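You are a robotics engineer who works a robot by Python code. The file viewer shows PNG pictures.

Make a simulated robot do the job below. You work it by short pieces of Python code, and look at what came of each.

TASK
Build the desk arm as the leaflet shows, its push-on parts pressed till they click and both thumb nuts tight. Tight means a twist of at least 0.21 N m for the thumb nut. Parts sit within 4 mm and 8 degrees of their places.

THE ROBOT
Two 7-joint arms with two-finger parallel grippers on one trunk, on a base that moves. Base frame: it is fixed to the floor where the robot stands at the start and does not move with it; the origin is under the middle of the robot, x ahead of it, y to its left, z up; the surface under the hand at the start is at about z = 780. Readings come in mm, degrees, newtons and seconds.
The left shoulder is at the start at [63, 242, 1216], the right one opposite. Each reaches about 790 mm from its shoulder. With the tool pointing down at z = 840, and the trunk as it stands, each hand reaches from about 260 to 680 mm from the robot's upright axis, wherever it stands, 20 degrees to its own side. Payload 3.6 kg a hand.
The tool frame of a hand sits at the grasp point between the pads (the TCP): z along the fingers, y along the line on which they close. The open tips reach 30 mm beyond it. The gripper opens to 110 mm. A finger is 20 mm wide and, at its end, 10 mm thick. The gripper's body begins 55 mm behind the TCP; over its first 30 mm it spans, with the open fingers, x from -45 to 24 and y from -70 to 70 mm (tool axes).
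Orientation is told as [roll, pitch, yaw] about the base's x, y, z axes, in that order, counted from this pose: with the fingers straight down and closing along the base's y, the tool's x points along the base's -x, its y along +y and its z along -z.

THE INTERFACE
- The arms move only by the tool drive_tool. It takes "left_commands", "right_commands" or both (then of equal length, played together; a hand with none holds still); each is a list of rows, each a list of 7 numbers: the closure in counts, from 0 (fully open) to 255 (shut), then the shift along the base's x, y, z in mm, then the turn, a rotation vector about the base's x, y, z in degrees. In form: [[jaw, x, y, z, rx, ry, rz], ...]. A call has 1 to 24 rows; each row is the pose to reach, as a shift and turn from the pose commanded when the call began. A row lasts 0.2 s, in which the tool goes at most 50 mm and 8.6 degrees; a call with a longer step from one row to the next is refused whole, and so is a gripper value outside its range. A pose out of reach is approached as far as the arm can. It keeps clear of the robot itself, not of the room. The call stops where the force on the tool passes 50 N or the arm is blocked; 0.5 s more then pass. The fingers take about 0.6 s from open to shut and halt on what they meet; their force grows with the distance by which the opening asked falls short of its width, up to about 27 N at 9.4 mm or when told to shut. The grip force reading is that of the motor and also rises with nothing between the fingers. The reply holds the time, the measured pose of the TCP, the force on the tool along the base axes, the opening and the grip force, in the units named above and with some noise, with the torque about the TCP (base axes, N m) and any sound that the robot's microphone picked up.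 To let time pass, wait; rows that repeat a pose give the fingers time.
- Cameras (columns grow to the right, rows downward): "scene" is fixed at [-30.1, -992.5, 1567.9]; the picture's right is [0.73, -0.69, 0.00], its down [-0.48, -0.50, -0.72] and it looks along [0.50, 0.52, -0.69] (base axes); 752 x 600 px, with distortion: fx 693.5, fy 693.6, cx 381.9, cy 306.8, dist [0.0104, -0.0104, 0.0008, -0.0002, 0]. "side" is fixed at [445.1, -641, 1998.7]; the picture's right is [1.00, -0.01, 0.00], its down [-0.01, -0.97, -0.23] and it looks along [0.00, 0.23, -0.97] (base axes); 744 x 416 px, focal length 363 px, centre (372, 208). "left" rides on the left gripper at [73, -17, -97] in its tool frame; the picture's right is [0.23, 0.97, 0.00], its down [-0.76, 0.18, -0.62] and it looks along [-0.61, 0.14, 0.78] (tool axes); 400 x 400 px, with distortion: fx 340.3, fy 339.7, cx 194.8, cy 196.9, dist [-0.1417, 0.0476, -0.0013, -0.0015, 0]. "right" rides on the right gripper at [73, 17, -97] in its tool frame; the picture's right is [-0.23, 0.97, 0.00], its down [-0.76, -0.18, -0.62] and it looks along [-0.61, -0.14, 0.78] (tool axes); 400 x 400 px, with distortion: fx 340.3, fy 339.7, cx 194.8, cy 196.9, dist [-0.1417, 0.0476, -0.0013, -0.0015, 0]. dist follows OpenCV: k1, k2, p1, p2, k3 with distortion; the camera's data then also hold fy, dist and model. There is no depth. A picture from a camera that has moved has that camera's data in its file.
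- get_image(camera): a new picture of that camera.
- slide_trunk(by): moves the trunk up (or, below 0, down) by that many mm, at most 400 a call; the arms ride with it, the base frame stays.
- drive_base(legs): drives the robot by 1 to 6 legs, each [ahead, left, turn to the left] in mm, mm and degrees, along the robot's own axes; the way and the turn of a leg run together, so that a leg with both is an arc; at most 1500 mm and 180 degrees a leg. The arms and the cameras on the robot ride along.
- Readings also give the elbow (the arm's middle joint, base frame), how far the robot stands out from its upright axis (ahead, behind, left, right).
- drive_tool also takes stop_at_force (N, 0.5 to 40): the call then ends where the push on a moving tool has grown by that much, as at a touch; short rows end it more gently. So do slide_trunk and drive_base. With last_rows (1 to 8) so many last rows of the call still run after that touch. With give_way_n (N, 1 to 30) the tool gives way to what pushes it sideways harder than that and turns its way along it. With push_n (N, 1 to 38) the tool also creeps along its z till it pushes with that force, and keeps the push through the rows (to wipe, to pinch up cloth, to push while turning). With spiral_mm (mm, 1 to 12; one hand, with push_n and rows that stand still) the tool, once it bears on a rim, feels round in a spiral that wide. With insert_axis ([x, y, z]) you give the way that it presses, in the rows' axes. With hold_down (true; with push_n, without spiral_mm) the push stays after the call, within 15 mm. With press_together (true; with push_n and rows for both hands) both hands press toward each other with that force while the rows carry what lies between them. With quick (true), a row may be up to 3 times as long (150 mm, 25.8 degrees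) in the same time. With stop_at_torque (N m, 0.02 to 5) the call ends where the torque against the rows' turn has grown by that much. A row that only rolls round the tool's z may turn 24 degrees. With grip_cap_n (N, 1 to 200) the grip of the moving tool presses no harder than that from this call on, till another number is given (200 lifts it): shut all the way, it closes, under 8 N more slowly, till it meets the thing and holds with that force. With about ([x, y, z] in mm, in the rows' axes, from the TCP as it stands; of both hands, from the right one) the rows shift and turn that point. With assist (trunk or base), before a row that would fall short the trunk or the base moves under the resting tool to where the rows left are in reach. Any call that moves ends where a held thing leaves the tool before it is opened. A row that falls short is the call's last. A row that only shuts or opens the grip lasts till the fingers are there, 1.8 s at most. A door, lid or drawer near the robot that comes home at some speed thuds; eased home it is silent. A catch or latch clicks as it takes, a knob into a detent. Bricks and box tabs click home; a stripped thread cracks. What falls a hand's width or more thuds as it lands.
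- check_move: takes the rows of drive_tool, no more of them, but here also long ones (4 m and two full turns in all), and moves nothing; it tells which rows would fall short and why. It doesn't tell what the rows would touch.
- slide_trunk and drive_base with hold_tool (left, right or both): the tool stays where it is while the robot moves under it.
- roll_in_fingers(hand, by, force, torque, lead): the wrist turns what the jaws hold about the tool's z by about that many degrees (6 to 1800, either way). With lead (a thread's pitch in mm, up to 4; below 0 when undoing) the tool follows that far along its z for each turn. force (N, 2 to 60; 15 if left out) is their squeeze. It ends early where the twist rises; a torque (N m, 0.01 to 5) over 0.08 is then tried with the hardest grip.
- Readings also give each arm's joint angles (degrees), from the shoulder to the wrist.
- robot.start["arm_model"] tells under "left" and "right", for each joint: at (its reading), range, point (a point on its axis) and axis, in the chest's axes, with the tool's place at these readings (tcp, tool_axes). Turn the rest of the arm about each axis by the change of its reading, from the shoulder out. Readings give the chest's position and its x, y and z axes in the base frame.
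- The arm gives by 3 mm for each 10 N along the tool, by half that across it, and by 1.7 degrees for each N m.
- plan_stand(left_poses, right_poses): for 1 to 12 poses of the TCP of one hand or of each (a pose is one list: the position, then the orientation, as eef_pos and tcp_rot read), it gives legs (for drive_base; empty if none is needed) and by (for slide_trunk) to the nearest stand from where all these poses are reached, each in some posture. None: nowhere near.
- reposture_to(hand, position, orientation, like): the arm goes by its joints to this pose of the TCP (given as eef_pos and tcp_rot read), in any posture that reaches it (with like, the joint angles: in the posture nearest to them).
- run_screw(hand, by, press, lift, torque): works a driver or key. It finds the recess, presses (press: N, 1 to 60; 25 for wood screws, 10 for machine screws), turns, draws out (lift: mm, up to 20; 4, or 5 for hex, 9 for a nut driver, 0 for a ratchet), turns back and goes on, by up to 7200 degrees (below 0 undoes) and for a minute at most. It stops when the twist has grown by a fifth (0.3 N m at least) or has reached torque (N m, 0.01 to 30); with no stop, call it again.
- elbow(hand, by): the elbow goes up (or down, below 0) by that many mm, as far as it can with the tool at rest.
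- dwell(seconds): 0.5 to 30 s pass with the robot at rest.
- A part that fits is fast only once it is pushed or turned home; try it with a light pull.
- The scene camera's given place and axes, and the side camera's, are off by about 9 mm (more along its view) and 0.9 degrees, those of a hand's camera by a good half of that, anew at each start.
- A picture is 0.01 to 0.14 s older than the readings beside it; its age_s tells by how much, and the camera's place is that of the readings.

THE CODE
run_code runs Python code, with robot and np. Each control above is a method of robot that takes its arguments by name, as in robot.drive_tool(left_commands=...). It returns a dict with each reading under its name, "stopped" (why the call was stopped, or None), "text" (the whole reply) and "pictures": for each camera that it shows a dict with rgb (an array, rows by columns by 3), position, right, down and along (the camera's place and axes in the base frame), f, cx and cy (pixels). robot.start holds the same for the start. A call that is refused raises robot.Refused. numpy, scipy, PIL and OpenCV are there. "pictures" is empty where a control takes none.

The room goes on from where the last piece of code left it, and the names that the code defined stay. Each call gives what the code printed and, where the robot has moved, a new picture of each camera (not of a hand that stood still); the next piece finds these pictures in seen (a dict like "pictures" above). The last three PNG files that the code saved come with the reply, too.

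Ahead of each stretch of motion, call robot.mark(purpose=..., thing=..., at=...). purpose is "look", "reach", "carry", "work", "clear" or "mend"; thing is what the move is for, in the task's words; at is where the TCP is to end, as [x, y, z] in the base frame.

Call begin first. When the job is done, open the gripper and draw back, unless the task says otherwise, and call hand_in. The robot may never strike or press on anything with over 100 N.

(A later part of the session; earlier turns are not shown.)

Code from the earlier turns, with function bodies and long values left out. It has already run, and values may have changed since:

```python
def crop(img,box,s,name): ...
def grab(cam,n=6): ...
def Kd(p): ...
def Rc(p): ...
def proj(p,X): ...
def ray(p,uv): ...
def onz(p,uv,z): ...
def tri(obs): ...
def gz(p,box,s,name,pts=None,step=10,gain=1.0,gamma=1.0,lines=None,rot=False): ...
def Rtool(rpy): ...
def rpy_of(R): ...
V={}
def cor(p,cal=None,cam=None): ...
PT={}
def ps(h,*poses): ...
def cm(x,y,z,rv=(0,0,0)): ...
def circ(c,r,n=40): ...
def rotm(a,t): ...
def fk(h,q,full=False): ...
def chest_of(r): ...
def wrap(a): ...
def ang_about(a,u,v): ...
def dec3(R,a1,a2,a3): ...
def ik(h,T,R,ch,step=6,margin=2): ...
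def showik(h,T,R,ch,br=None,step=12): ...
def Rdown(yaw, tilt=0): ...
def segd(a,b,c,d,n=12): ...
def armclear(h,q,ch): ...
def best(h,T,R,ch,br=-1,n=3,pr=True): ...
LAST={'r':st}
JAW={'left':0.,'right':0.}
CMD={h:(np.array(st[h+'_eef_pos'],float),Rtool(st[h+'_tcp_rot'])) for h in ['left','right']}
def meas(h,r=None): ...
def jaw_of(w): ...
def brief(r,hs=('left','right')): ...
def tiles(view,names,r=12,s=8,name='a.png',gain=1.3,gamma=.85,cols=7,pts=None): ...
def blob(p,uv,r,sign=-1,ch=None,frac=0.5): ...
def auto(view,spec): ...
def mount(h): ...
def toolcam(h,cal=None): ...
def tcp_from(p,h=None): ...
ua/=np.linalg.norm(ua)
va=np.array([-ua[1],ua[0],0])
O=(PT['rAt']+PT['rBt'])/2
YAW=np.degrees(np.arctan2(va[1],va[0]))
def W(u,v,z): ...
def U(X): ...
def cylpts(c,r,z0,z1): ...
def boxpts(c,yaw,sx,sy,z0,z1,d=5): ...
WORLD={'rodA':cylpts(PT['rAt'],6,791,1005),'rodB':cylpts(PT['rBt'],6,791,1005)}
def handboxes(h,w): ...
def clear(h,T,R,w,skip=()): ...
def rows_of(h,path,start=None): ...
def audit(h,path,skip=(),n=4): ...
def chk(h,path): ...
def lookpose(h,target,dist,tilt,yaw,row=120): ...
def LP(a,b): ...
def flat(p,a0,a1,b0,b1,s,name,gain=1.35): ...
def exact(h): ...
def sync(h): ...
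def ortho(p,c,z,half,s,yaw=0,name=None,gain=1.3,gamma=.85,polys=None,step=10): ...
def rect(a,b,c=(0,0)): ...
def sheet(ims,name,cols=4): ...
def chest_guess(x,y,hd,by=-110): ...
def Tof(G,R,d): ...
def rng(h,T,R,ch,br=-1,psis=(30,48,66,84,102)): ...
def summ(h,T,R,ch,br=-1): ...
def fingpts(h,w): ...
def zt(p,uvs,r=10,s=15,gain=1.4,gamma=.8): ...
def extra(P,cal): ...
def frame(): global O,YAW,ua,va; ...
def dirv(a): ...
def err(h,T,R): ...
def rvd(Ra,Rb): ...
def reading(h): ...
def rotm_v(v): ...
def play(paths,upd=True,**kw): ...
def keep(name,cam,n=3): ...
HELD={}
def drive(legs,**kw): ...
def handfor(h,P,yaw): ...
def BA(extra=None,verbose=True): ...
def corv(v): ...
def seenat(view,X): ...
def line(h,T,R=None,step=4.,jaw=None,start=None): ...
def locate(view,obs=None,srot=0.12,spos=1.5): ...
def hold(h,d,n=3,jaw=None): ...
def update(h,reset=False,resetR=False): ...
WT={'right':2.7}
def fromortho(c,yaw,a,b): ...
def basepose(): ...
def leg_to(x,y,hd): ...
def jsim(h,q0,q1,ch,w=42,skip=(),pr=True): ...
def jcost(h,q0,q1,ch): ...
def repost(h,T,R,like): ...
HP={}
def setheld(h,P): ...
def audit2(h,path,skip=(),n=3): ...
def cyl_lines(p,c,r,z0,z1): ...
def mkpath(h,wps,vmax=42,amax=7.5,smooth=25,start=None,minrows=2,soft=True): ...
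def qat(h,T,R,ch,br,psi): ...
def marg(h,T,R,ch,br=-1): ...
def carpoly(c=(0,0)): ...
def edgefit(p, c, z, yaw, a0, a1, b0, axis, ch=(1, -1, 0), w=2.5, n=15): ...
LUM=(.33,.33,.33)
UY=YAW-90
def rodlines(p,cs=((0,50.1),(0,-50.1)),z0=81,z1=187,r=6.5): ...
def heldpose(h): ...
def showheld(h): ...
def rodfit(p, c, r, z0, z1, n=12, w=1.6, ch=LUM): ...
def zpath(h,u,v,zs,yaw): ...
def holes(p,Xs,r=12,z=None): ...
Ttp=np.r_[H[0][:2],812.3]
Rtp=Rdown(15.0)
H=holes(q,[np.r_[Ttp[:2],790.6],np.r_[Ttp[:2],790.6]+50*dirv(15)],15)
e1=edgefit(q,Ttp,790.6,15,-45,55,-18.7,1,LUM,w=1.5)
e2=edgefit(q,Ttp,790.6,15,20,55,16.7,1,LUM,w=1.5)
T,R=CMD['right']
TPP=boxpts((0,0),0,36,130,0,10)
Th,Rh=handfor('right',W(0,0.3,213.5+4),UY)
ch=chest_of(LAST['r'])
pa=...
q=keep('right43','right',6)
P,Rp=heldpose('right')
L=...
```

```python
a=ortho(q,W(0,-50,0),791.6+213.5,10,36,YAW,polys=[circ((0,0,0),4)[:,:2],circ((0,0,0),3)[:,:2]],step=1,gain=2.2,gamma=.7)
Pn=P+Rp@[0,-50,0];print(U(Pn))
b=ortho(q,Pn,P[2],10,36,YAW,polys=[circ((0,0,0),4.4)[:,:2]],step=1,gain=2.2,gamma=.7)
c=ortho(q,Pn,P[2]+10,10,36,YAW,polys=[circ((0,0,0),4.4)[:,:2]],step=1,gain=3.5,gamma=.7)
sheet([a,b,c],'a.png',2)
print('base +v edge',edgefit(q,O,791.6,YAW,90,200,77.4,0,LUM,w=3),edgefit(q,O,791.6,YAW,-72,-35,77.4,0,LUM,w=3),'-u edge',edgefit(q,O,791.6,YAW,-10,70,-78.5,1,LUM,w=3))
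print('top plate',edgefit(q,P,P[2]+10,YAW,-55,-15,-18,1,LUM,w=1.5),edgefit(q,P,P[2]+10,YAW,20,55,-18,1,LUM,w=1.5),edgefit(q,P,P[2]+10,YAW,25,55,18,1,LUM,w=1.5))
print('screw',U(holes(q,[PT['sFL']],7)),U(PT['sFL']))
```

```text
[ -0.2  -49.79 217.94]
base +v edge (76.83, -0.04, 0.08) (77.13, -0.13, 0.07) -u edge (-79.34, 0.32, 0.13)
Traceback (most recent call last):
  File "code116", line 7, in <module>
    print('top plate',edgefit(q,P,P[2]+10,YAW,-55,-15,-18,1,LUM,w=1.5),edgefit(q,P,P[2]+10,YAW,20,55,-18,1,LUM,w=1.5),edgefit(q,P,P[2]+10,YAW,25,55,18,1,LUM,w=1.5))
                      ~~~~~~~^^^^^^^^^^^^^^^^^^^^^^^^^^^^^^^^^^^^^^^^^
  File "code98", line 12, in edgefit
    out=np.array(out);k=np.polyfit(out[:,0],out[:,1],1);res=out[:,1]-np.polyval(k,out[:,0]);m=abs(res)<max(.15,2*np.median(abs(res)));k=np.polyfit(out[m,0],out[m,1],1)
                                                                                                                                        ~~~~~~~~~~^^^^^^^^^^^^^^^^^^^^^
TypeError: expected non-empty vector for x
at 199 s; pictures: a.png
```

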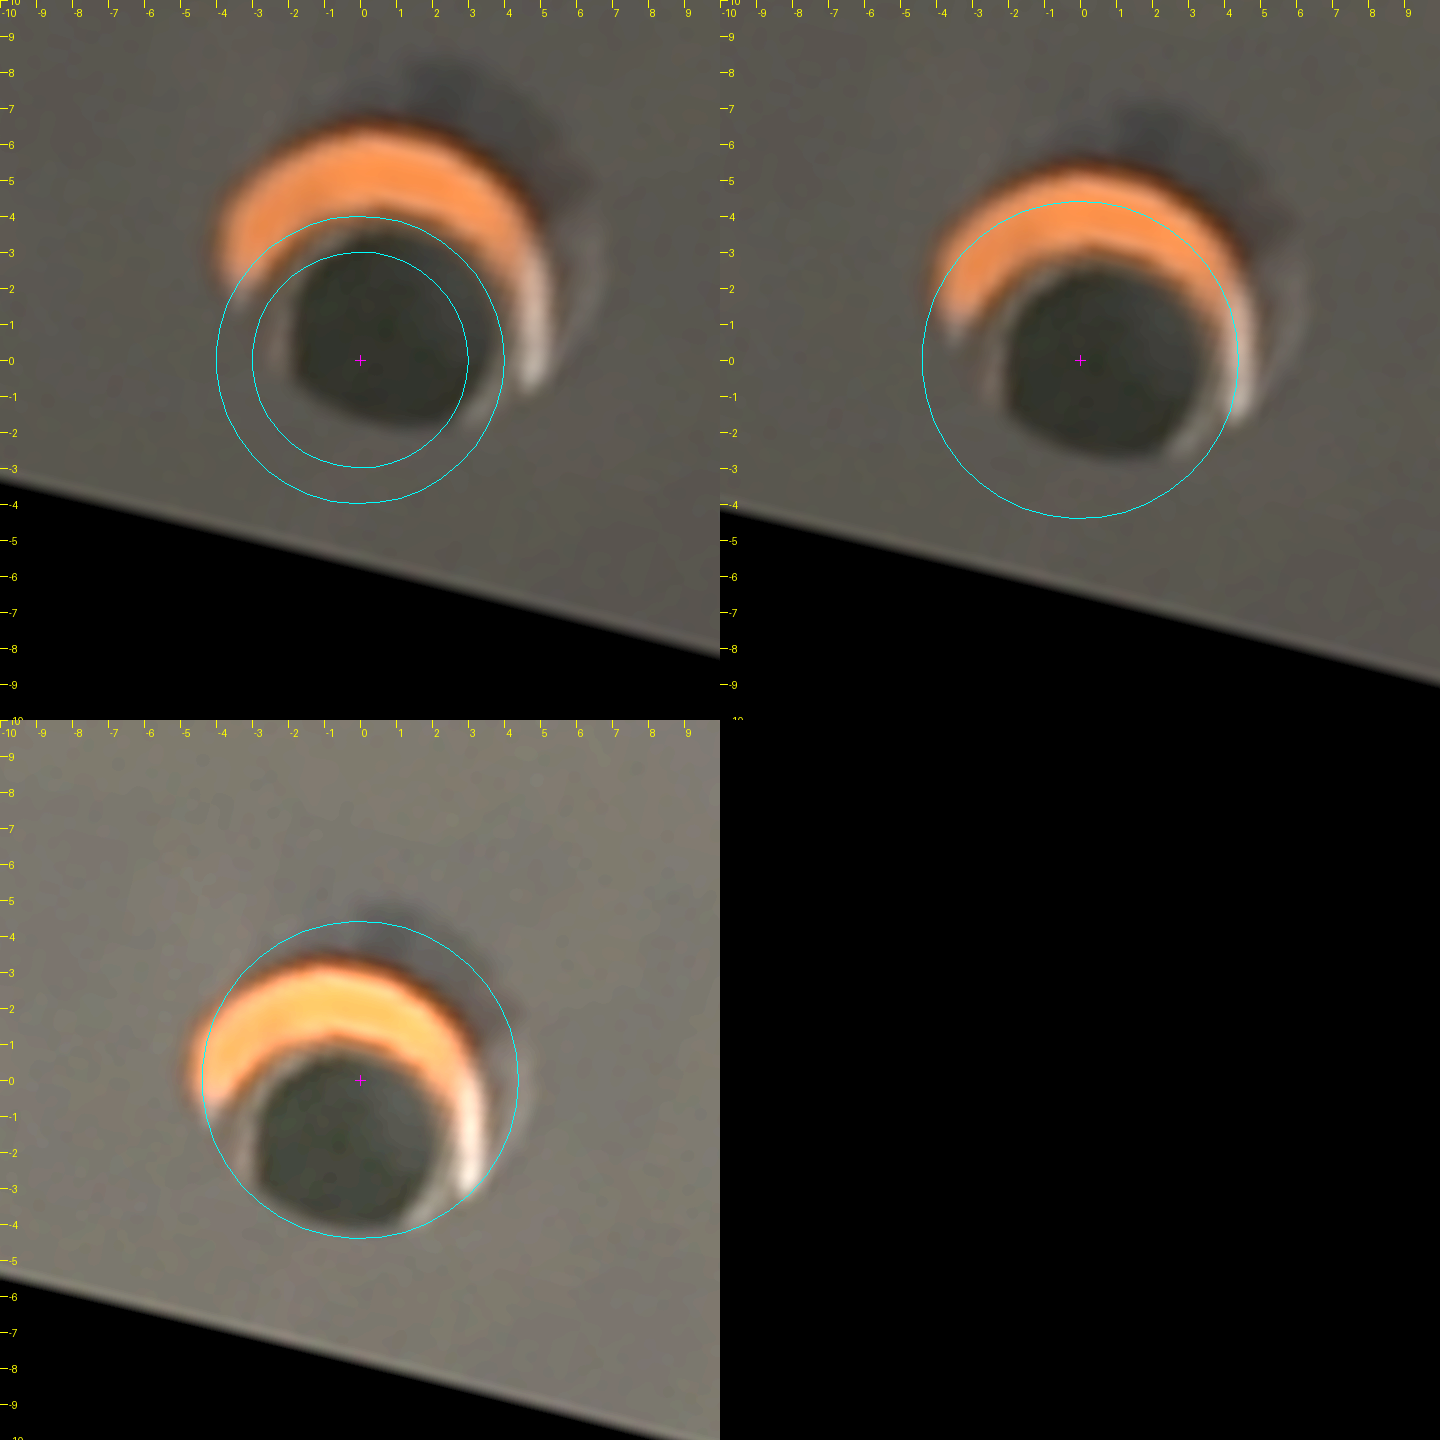

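```python
WT['right']=0.5
pa=zpath('right',0.65,0.2,[217,215.3,213.8,212.3,210.5,208,204,199.5,195,191.5,189,187.3,185.8,184.3,183],UY-0.1)
r=play({'right':pa},stop_at_force=5);showheld('right')
```

```text
right pos [408.4, -191.7, 1013.3] rot [0.2, 0.2, 4.1] F [0.0, -0.1, 1.5] Tq [0.01, -0.13, -0.01] w 35.2 g 27.3 
   q [140.3, -8.5, -100.9, 101.5, 149.0, -82.0, 86.7] elb [278.5, -435.6, 1288.6]
   t 202.4 stopped stopped in row 14 (right hand): the force on the tool changed by as much as was asked; the commanded pose now lies on the row's line, as far along as the tool got chest [146.6, -155.2, 1112.2] {"right joints allow a turn about the tool's z of": [100.0, -320.0], 'stopped in row 14 (right hand)': "the force on the tool changed by as much as was asked; the commanded pose now lies on the row's line, as far along as the tool got"}
   innov right [ 0.6 -0.9  6.9] [ 0.34 -0.01  0.09] k 1.00
held at [  1.54   0.74 189.87] yaw err -0.06 tilt(u,v) deg [ 0.17 -0.02]
at 202 s; pictures: scene, right, side
```

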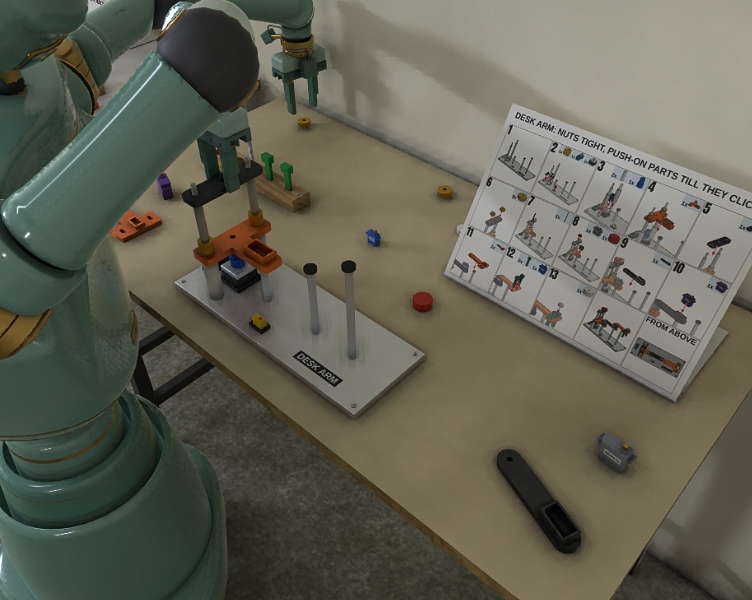

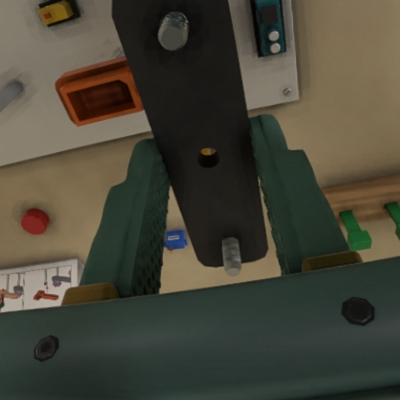

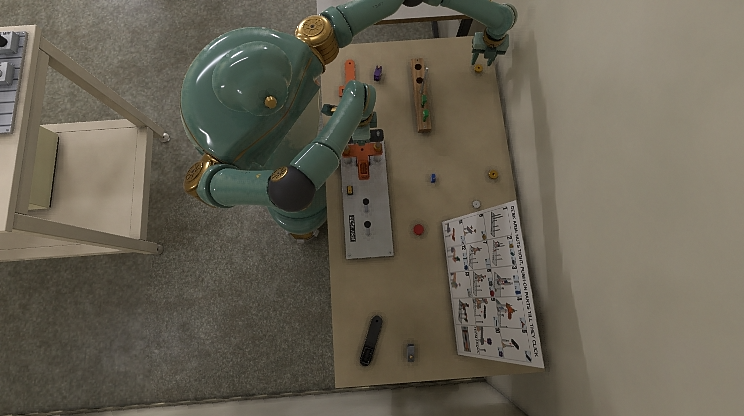

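```python
q=keep('right44','right',8);P,Rp=heldpose('right');sc=keep('scene44','scene',12)
L=[proj(q,circ(P+Rp@[0,s*50,z],3.7)) for s in(1,-1) for z in(10,24)]
a=gz(q,(205,222,260,285),11,None,lines=L,step=10,gain=1.8);b=gz(q,(145,0,200,63),11,None,lines=L,step=10,gain=1.8)
sheet([a,b],'a.png',2)
L=[proj(sc,circ(W(0,s*50,z),6.6)) for s in(1,-1) for z in(186.5,190)]
gz(sc,(175,145,275,225),13,'b.png',gain=1.7,gamma=.8,lines=L)
p=cor(V['left33']);print(np.linalg.norm(W(0,-50,200)-p['position']))
gz(p,(355,0,400,35),22,'c.png',gain=1.8,pts=proj(p,[W(-3.7,-50,z) for z in (188,190,192,194,196,198,200)]),step=5)
```

```text
199.22200827285187
at 202 s; pictures: a.png, b.png, c.png
```

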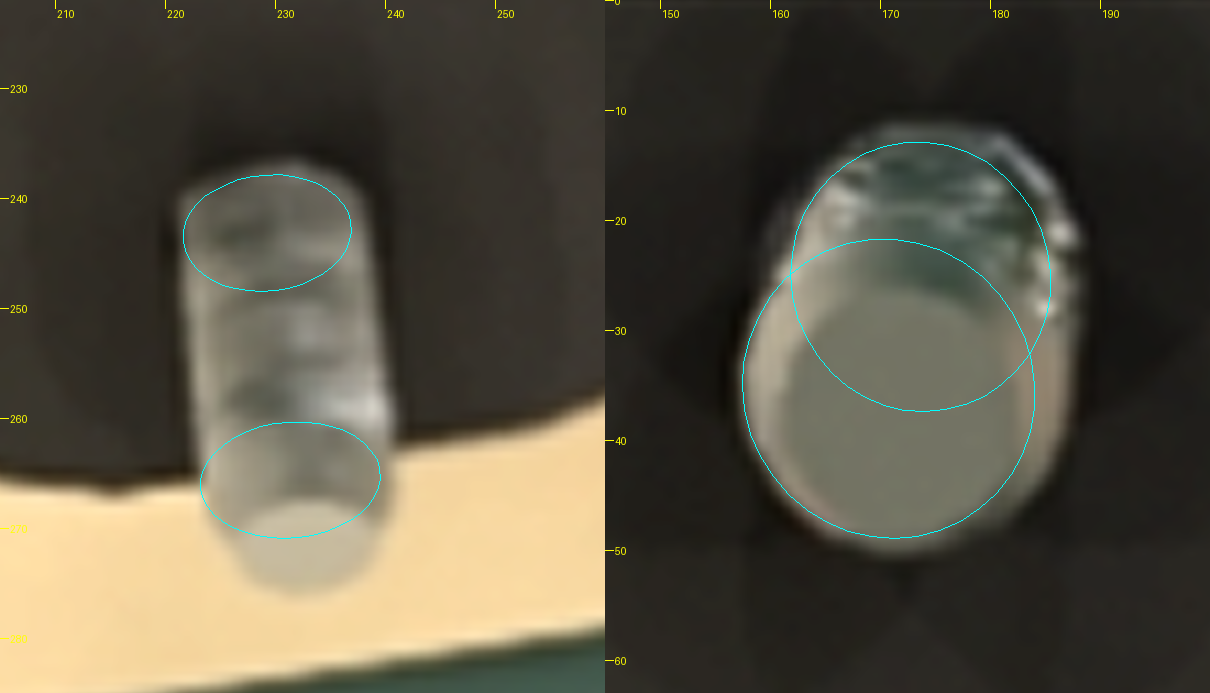

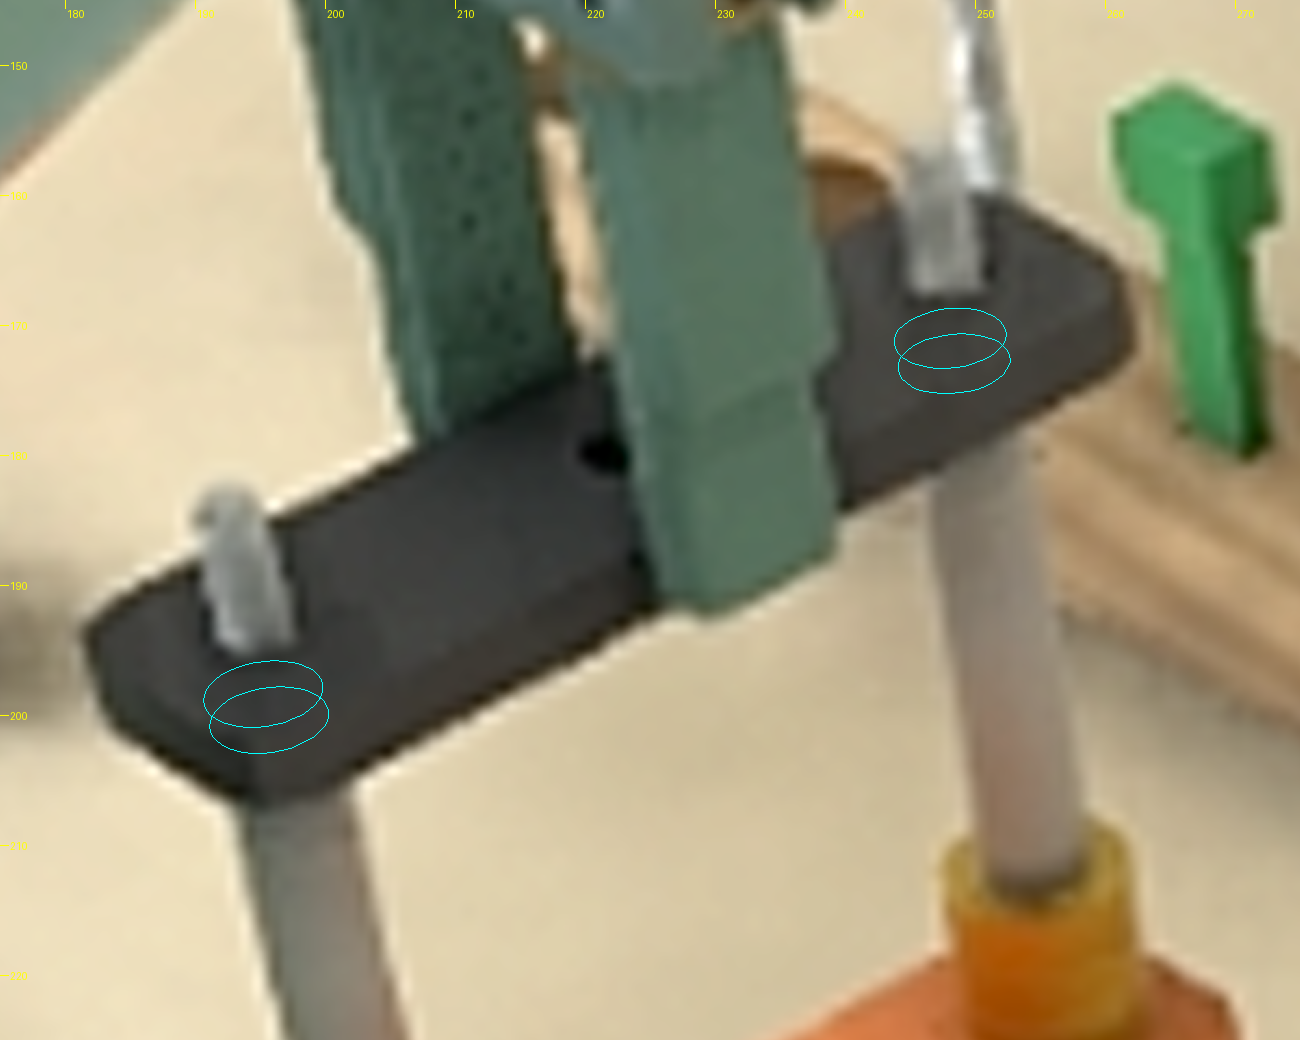

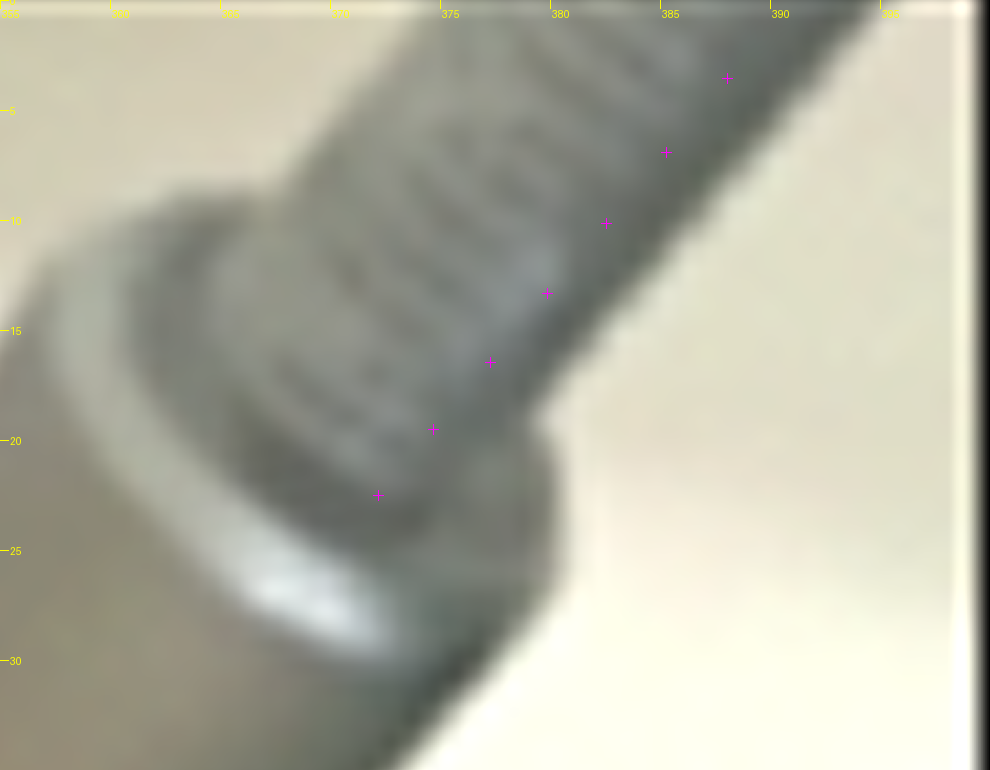

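```python
Rp=rotm([0,0,1],np.radians(UY));WORLD['top']=TPP@Rp.T+W(0,0,188.3);HELD.pop('right');HP.pop('right');WT['right']=0
for k,v in(('stA',-50),('stB',50)): WORLD[k]=cylpts(W(0,v,0),4,791.6+198,791.6+216)
T,R=CMD['right'];Tpk=np.array([450,-650,985.])
p1=[(T,R,jaw_of(47))];JAW['right']=jaw_of(47)
p2=mkpath('right',[(T+[0,0,42],None,None),(np.array([425,-330,1062.]),Rdown(24),None),(np.array([450,-540,1040.]),Rdown(58),None),(Tpk,Rdown(80),None)],smooth=16)
JAW['right']=255;audit('right',p1+p2,n=6);chk('right',p1+p2)
for st in [(79,-112,-32.4),(92,-140,-45),(70,-270,0)]: print(summ('right',Tpk,Rdown(80),chest_guess(*st,-103)))
```

```text
right 18 rows; clearance [('top', (3.9, 'tip1', 0)), ('rodB', (35.7, 'tip1', 2)), ('rodA', (38.6, 'tip1', 2)), ('stB', (38.9, 'tip1', 2)), ('stA', (39.9, 'tip1', 3)), ('p3', (46.0, 'tip1', 10))]
check: every row is in reach
psi48..108 54:m14/c225 66:m21/c225 78:m4/c224 78:m26/c224 90:m30/c221
psi42..108 42:m4/c225 54:m12/c224 66:m20/c224 78:m26/c223 90:m31/c220
psi36..108 42:m10/c225 54:m17/c225 66:m17/c225 78:m17/c225 90:m17/c225 90:m10/c225
at 202 s; pictures: scene, side
```

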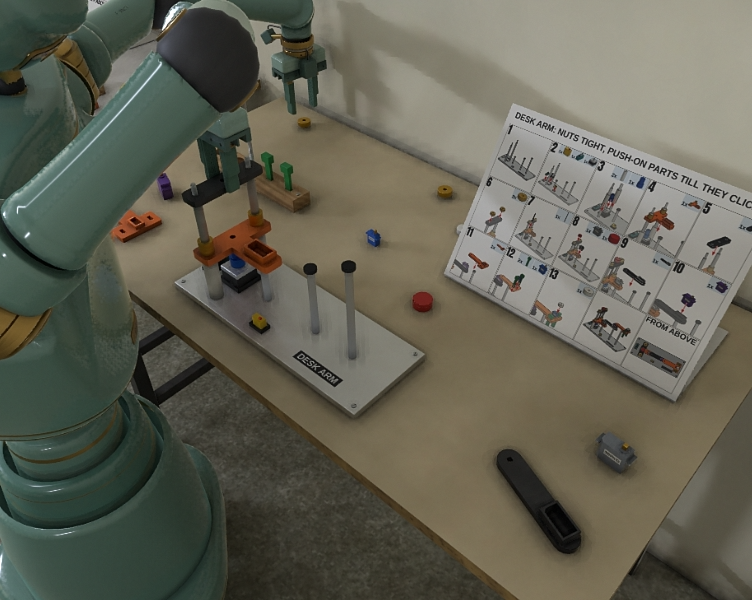

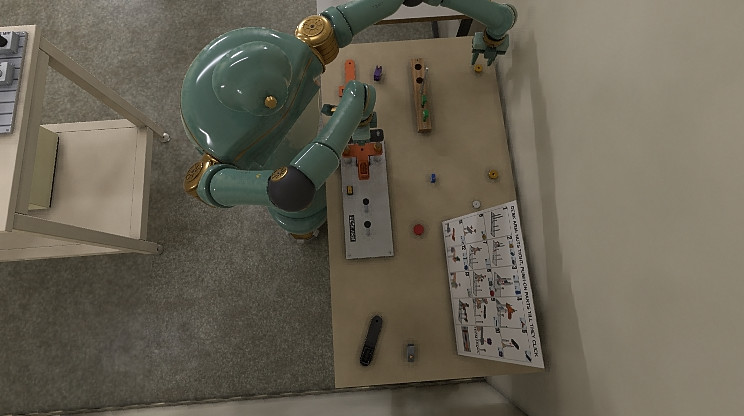

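```python
robot.mark(purpose='clear',thing='black top plate',at=[float(x) for x in Tpk])
r=play({'right':p1+p2});q=keep('right45','right')
p=keep('left45','left',6);sc=keep('scene45','scene',8);sd=keep('side45','side',8)
uv=blob(p,proj(p,PT['nutL'])[0],14,-1);us=blob(sc,proj(sc,PT['nutL'])[0],3.5,-1)
print(tri([(p,uv),(sc,us)]));print([onz(p,[uv],z)[0].round(1) for z in(791,793,795)])
sheet([ortho(p,onz(p,[uv],792.4)[0],792.4,24,15,176,polys=[circ((0,0,0),15,13)[:,:2],circ((0,0,0),4.2)[:,:2]],step=5),ortho(p,onz(p,[uv],792.4)[0],780.3,24,15,176,polys=[circ((0,0,0),15)[:,:2]],step=5)],'a.png',2)
gz(sc,(455,195,570,270),13,'b.png',gain=1.2,step=0)
```

```text
right pos [448.8, -650.3, 984.6] rot [0.1, -0.5, 80.1] F [-0.5, 0.2, 0.0] Tq [0.02, -0.02, -0.03] w 46.9 g 0.0 
   q [105.7, 38.3, -82.1, 76.8, 133.7, -124.2, -30.3] elb [165.0, -653.5, 1123.4]
   t 206.7 stopped None chest [146.7, -155.4, 1112.2] {"right joints allow a turn about the tool's z of": [230.0, -160.0]}
   innov right [-0.1 -0.5  0. ] [ 0.41 -0.    0.03] k 0.67
(array([835.69, 162.36, 795.04]), [array([-0.1, -0.1]), array([ 0., -0.])])
[array([836. , 160.4, 791. ]), array([835.9, 161.3, 793. ]), array([835.8, 162.3, 795. ])]
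at 207 s; pictures: scene, right, side, a.png, b.png
```

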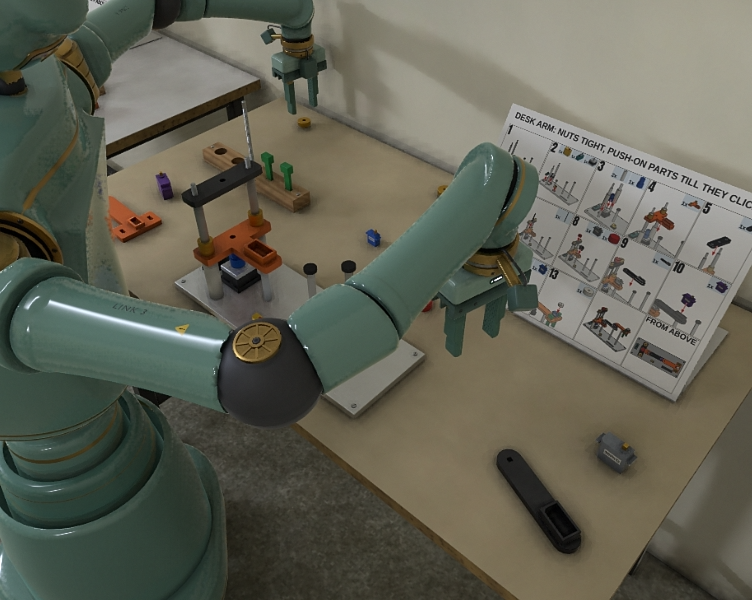

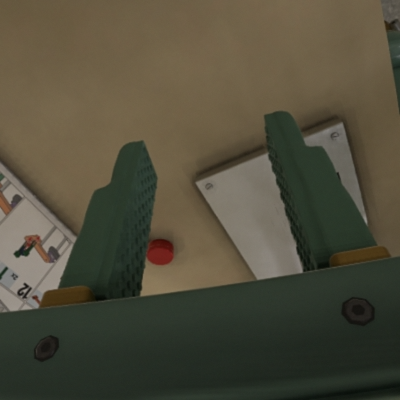

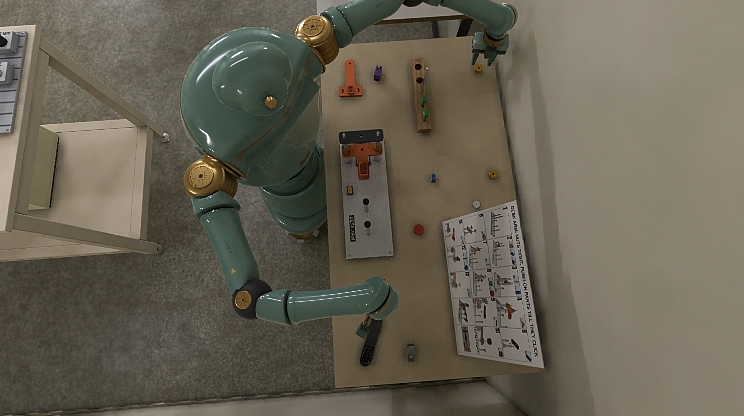

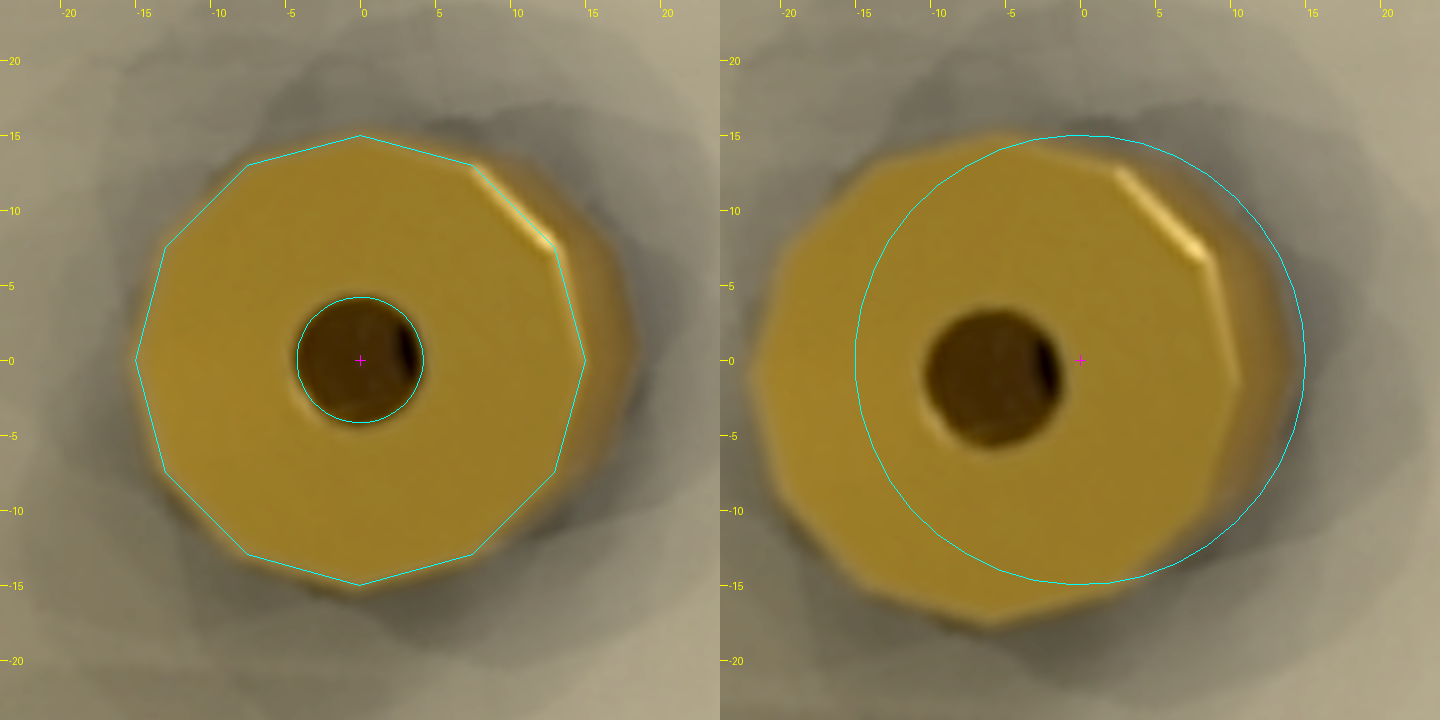

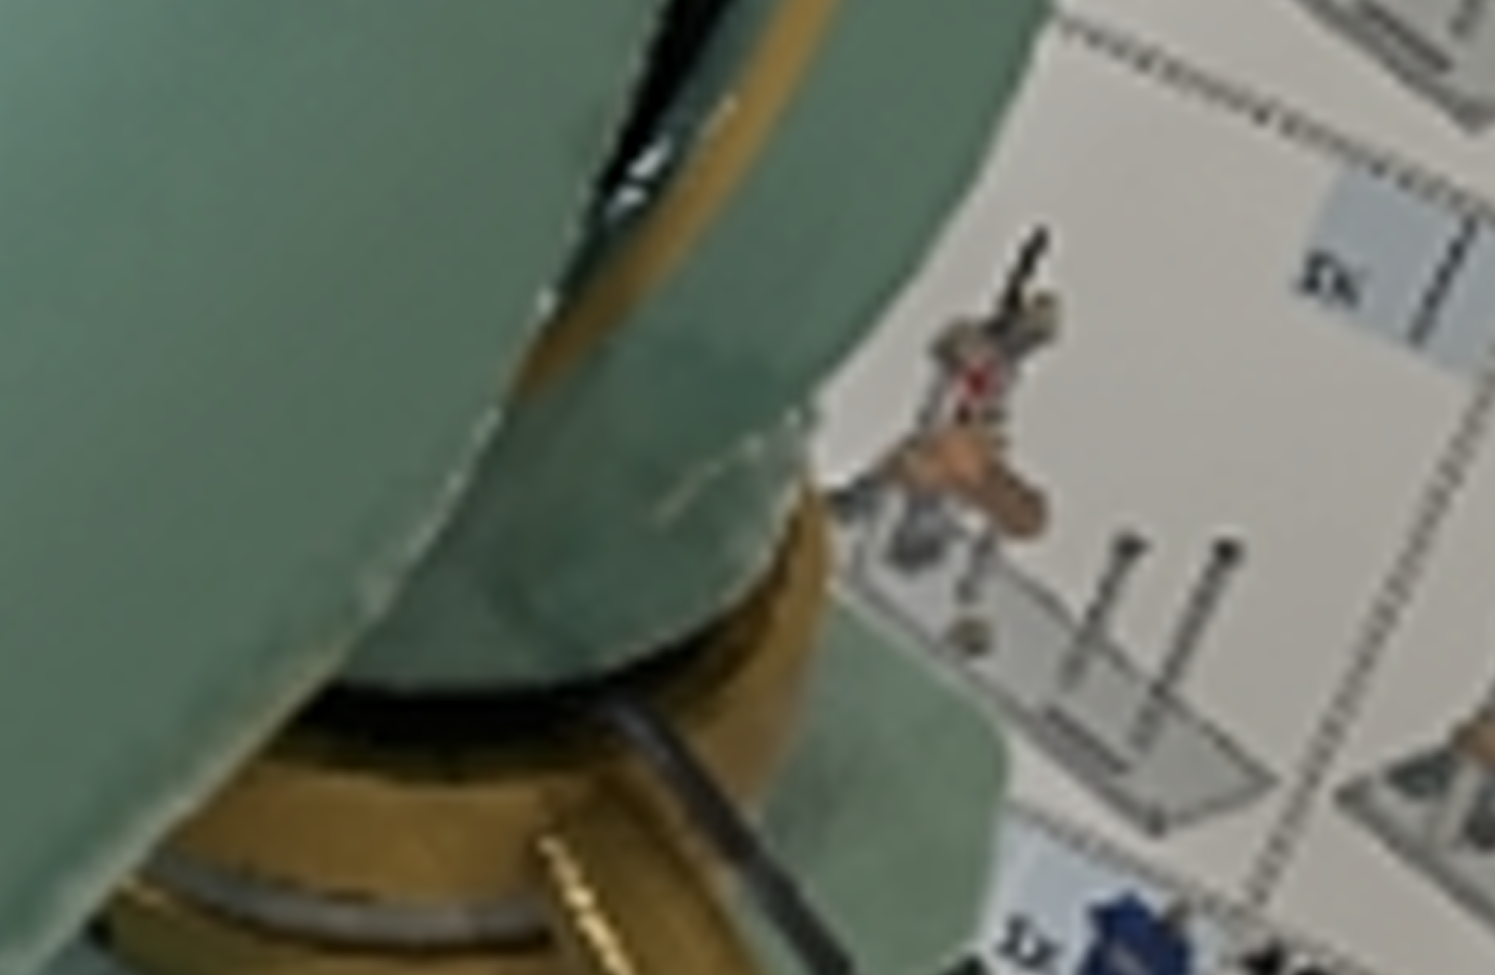

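```python
cN=onz(p,[uv],794.5)[0];TnL=np.r_[cN[:2],813.3];RnL=Rdown(281)
robot.mark(purpose='reach',thing='thumb nut',at=[float(x) for x in TnL.round()])
pa=mkpath('left',[(TnL+[0,0,12],RnL,42),(TnL,RnL,40)],vmax=22,amax=6,smooth=5);audit('left',pa)
r=play({'left':pa+[(TnL,RnL,255)]});p=keep('left46','left',5)
uv=blob(p,proj(p,cN)[0],18,-1);cN2=onz(p,[uv],794.5)[0];T,R=CMD['left'];print(cN2,(R.T@(cN2-T)).round(2))
ortho(p,cN2,794.5,24,15,191,'a.png',polys=[circ((0,0,0),15)[:,:2],circ((0,0,0),4.2)[:,:2]],step=5)
```

```text
left 8 rows; clearance [('table', (3.0, 'tip1', 7)), ('nutL', (3.7, 'tip-1', 7)), ('wall', (14.7, 'wrist', 7))]
left pos [836.3, 161.1, 813.0] rot [0.0, -0.2, -79.1] F [-0.3, 0.1, 0.5] Tq [0.0, 0.01, 0.03] w 29.0 g 26.9 
   q [104.7, 66.9, -119.7, 51.2, 132.5, -81.7, -42.9] elb [562.3, 199.0, 1097.9]
   t 209.0 stopped None chest [146.7, -155.4, 1112.2] {"left joints allow a turn about the tool's z of": [130.0, -220.0]}
   innov left [ 0.4 -0.4 -0.3] [-0.13 -0.02 -0.01] k 0.62
[836.14 161.16 794.5 ] [-0.62 -0.06 18.61]
at 209 s; pictures: scene, left, side, a.png
```

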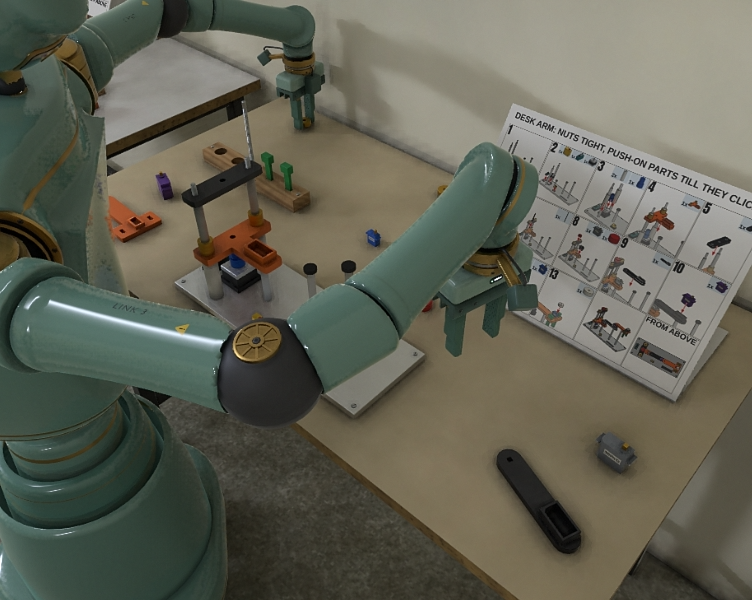

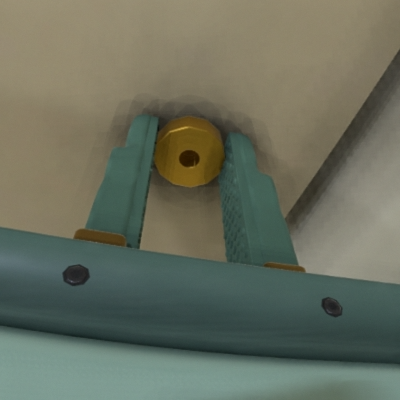

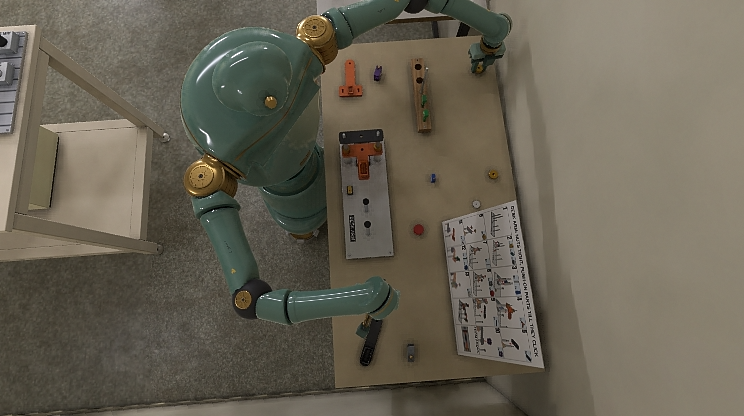

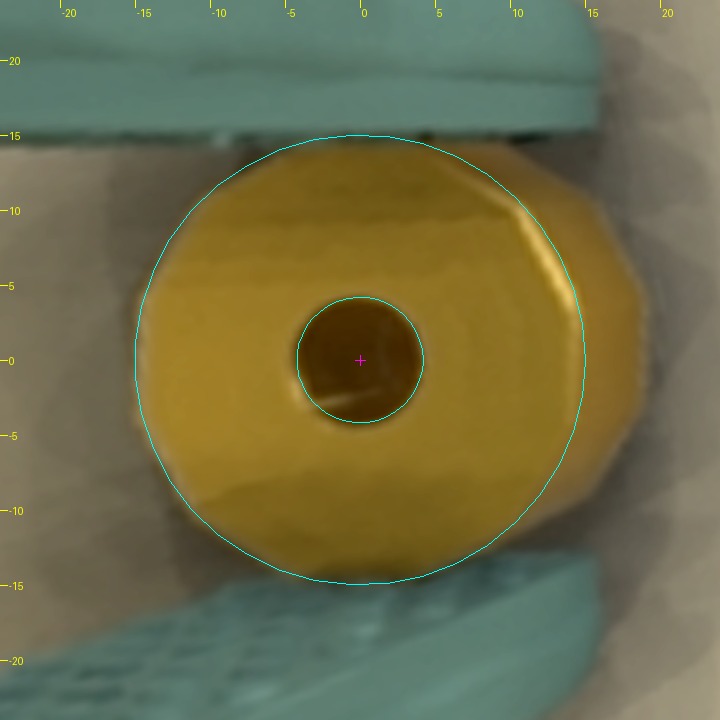

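```python
T,R=CMD['left'];P=np.r_[cN2[:2],780.4];Rp=rotm([0,0,1],np.radians(281))
HELD['left']={'R':R.T@Rp,'p':R.T@(P-T)};NUTP=cylpts((0,0),15,0,14);setheld('left',NUTP);WORLD.pop('nutL');print(HELD['left']['p'])
NY=274
Th,Rh=handfor('left',W(0,50,216+4),NY)
pa=mkpath('left',[(T+[-4,-2,45],None,None),(np.array([700,-10,1015.]),Rdown(278),None),(Th+[55,40,18],Rh,None),(Th+[0,0,10],Rh,None),(Th,Rh,None)],smooth=22)
audit2('left',pa,n=4);chk('left',pa);print(summ('left',Th,Rh,chest_of(LAST['r'])))
robot.mark(purpose='carry',thing='thumb nut',at=[float(x) for x in (Th-[0,0,5]).round()])
r=play({'left':pa});p=keep('left47','left',6);showheld('left');P,Rp=heldpose('left')
tpoly=[[(a,b-50) for a,b in rect(36,130)],circ((0,0,0),4)[:,:2],circ((0,-50,0),4.4)[:,:2]]
ortho(p,W(0,50,0),791.6+198.3,60,8,YAW,'a.png',polys=tpoly,gain=1.8)
```

```text
[-0.61 -0.06 32.71]
left 20 rows; clearance [('stB', (6.7, 'tip1', 19)), ('rodB', (9.3, 'tip-1', 19)), ('table', (10.5, 'tip-1', 0)), ('wall', (15.4, 'wrist', 0))]
   held [('stB', (9.3, 17)), ('rodB', (9.8, 18)), ('top', (21.7, 19)), ('wall', (61.3, 0))]
check: every row is in reach
psi42..96 42:m2/c169 54:m2/c169 54:m12/c169 66:m7/c169 66:m14/c169 78:m9/c169 78:m13/c169 90:m4/c162 90:m9/c162
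left pos [456.4, -185.4, 1044.6] rot [-0.1, -0.1, -86.2] F [-0.6, -0.4, -0.6] Tq [0.02, 0.04, 0.03] w 29.0 g 26.8 
   q [146.9, 39.1, -110.0, 130.3, 149.6, -92.0, 55.0] elb [549.5, 88.3, 1280.8]
   t 213.3 stopped None chest [146.1, -153.8, 1115.5] {"left joints allow a turn about the tool's z of": [270.0, -140.0]}
   innov left [-1.8  1.5  0.3] [-0.    0.02 -0.16] k 0.62
held at [ -0.98  48.92 220.21] yaw err -0.15 tilt(u,v) deg [-0.    0.01]
at 213 s; pictures: scene, left, side, a.png
```

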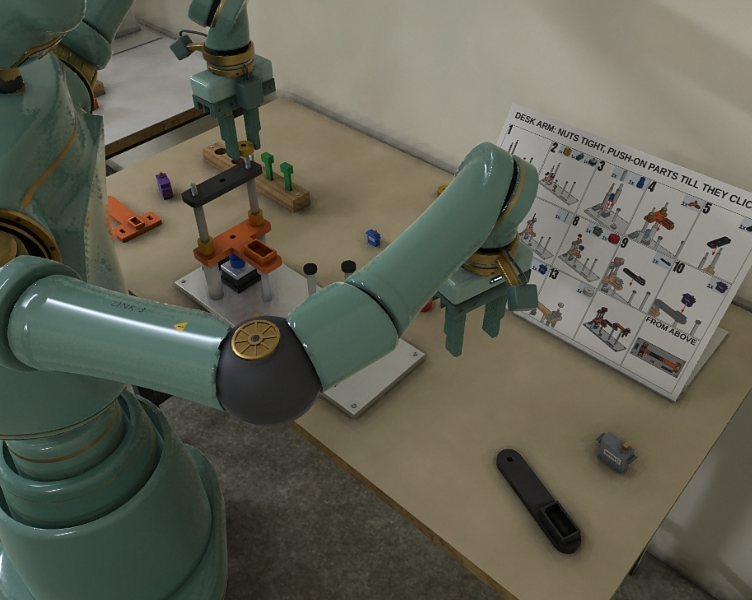

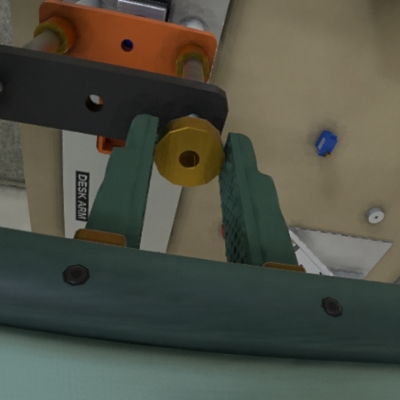

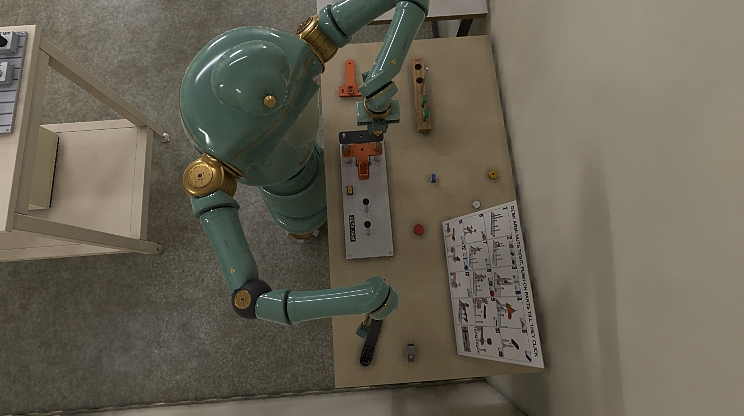

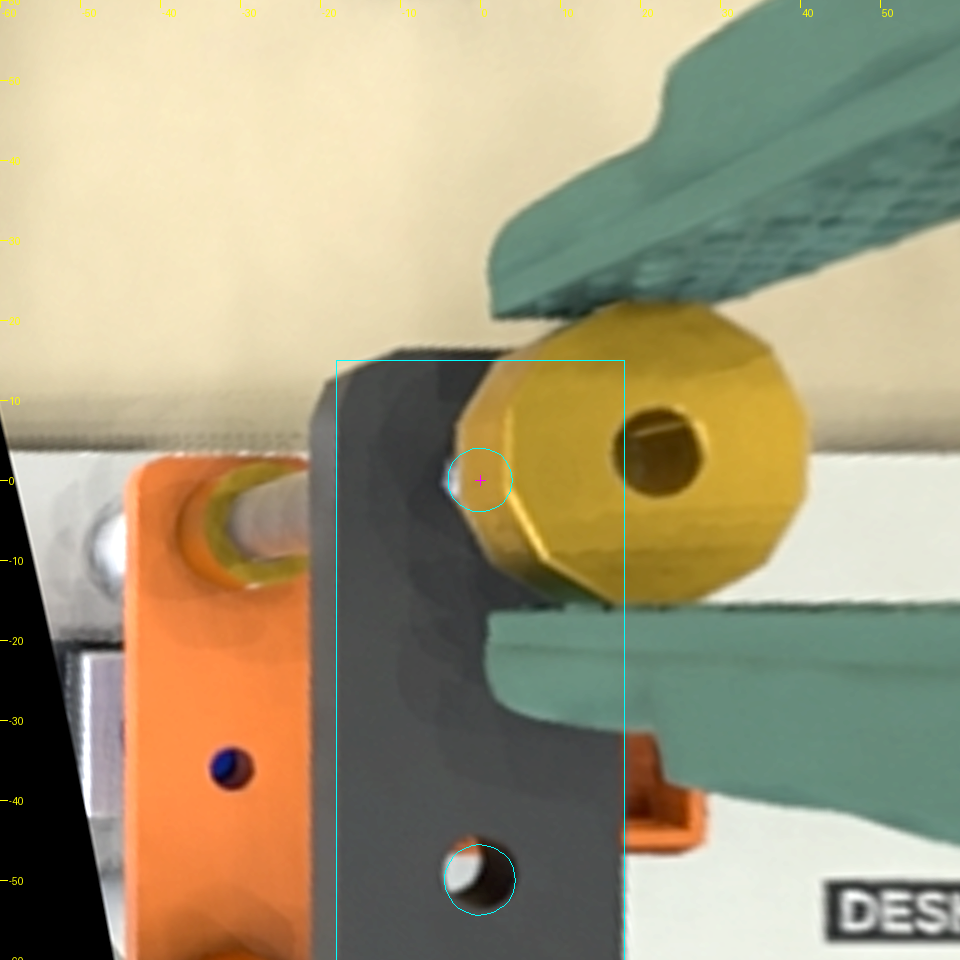

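```python
for v in(50,-50):
    o,nn=rodfit(p,W(0,v,0),6.6,791.6+125,791.6+148,5);print(v,o[:,1:].round(2).T,(nn@ua).round(2),(nn@va).round(2))
print(edgefit(p,O,791.6+198.3,YAW,-40,-18,18,1,LUM,w=2),edgefit(p,O,791.6+198.3,YAW,-8,2,66,0,LUM,w=2))
uv=blob(p,proj(p,P+[0,0,14])[0],18,-1);print(U(onz(p,[uv],P[2]+14.1)))
sc=keep('scene47','scene',12)
gz(sc,(225,130,275,180),18,'a.png',gain=1.6,gamma=.8,lines=[proj(sc,circ(P+[0,0,z],15)) for z in(0,14)]+[proj(sc,circ(W(0,50,z),4)) for z in(198,216)])
```

```text
50 [[0.59 0.52 0.59 0.61 0.97]
 [7.   7.26 7.17 7.03 6.62]] -0.2 0.98
-50 [[ 0.06 -0.58  0.33 -0.55  0.41]
 [ 6.78  6.02  6.74  5.9   6.82]] 0.74 0.67
(18.1, -0.21, 0.04) (66.5, -0.63, 0.03)
[[ -0.73  49.01 234.31]]
at 213 s; pictures: a.png
```

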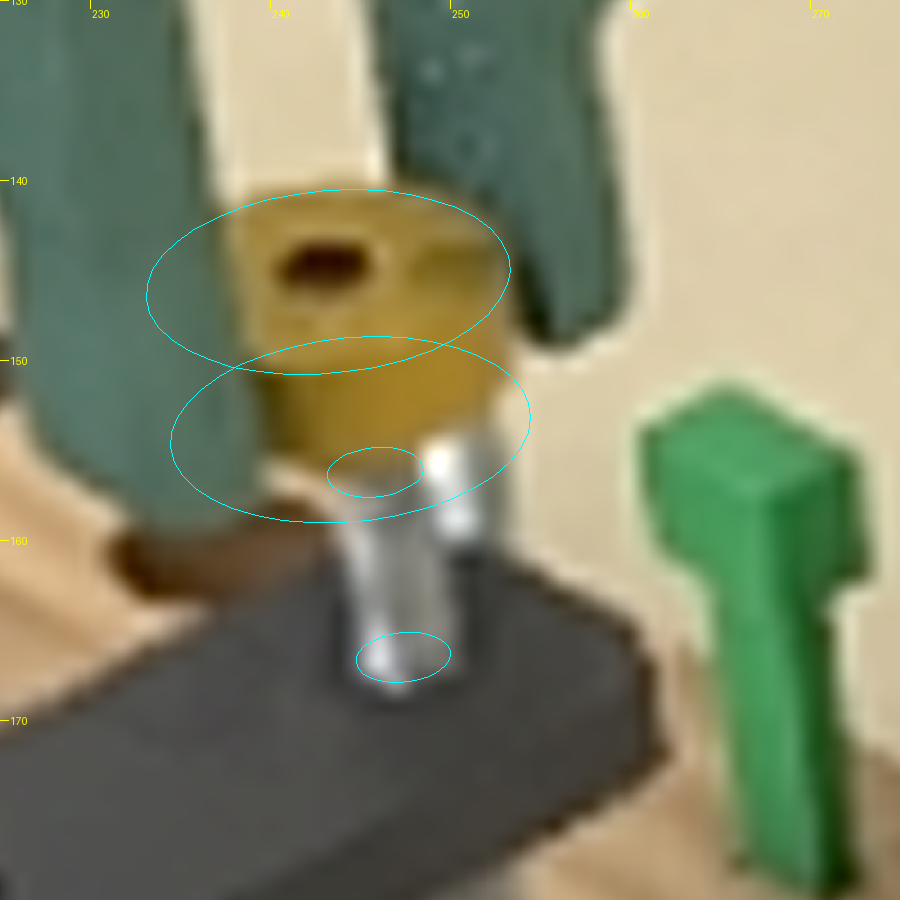

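```python
WT['left']=0.3
pa=zpath('left',-0.05,50.5,[219.5,218,216.6,215.2,213.8,212.4,211,209.5,208,206.5,205,203.5,202,200.5,199,197.5],NY)
r=play({'left':pa},stop_at_force=4);showheld('left')
```

```text
left pos [459.4, -188.1, 1041.3] rot [-0.2, -0.1, -86.2] F [-1.1, 0.4, -1.1] Tq [0.03, 0.04, -0.03] w 29.0 g 26.6 
   q [145.9, 39.0, -110.3, 130.0, 148.6, -91.7, 54.7] elb [552.7, 85.5, 1282.7]
   t 215.0 stopped stopped in row 6 (left hand): the force on the tool changed by as much as was asked; the commanded pose now lies on the row's line, as far along as the tool got chest [146.0, -153.8, 1115.5] {"left joints allow a turn about the tool's z of": [270.0, -140.0], 'stopped in row 6 (left hand)': "the force on the tool changed by as much as was asked; the commanded pose now lies on the row's line, as far along as the tool got"}
   innov left [ 1.2 -1.  19. ] [-0.03  0.12 -0.09] k 1.00
held at [  1.02  51.6  216.44] yaw err -0.12 tilt(u,v) deg [-0.01  0.06]
at 215 s; pictures: scene, left, side
```

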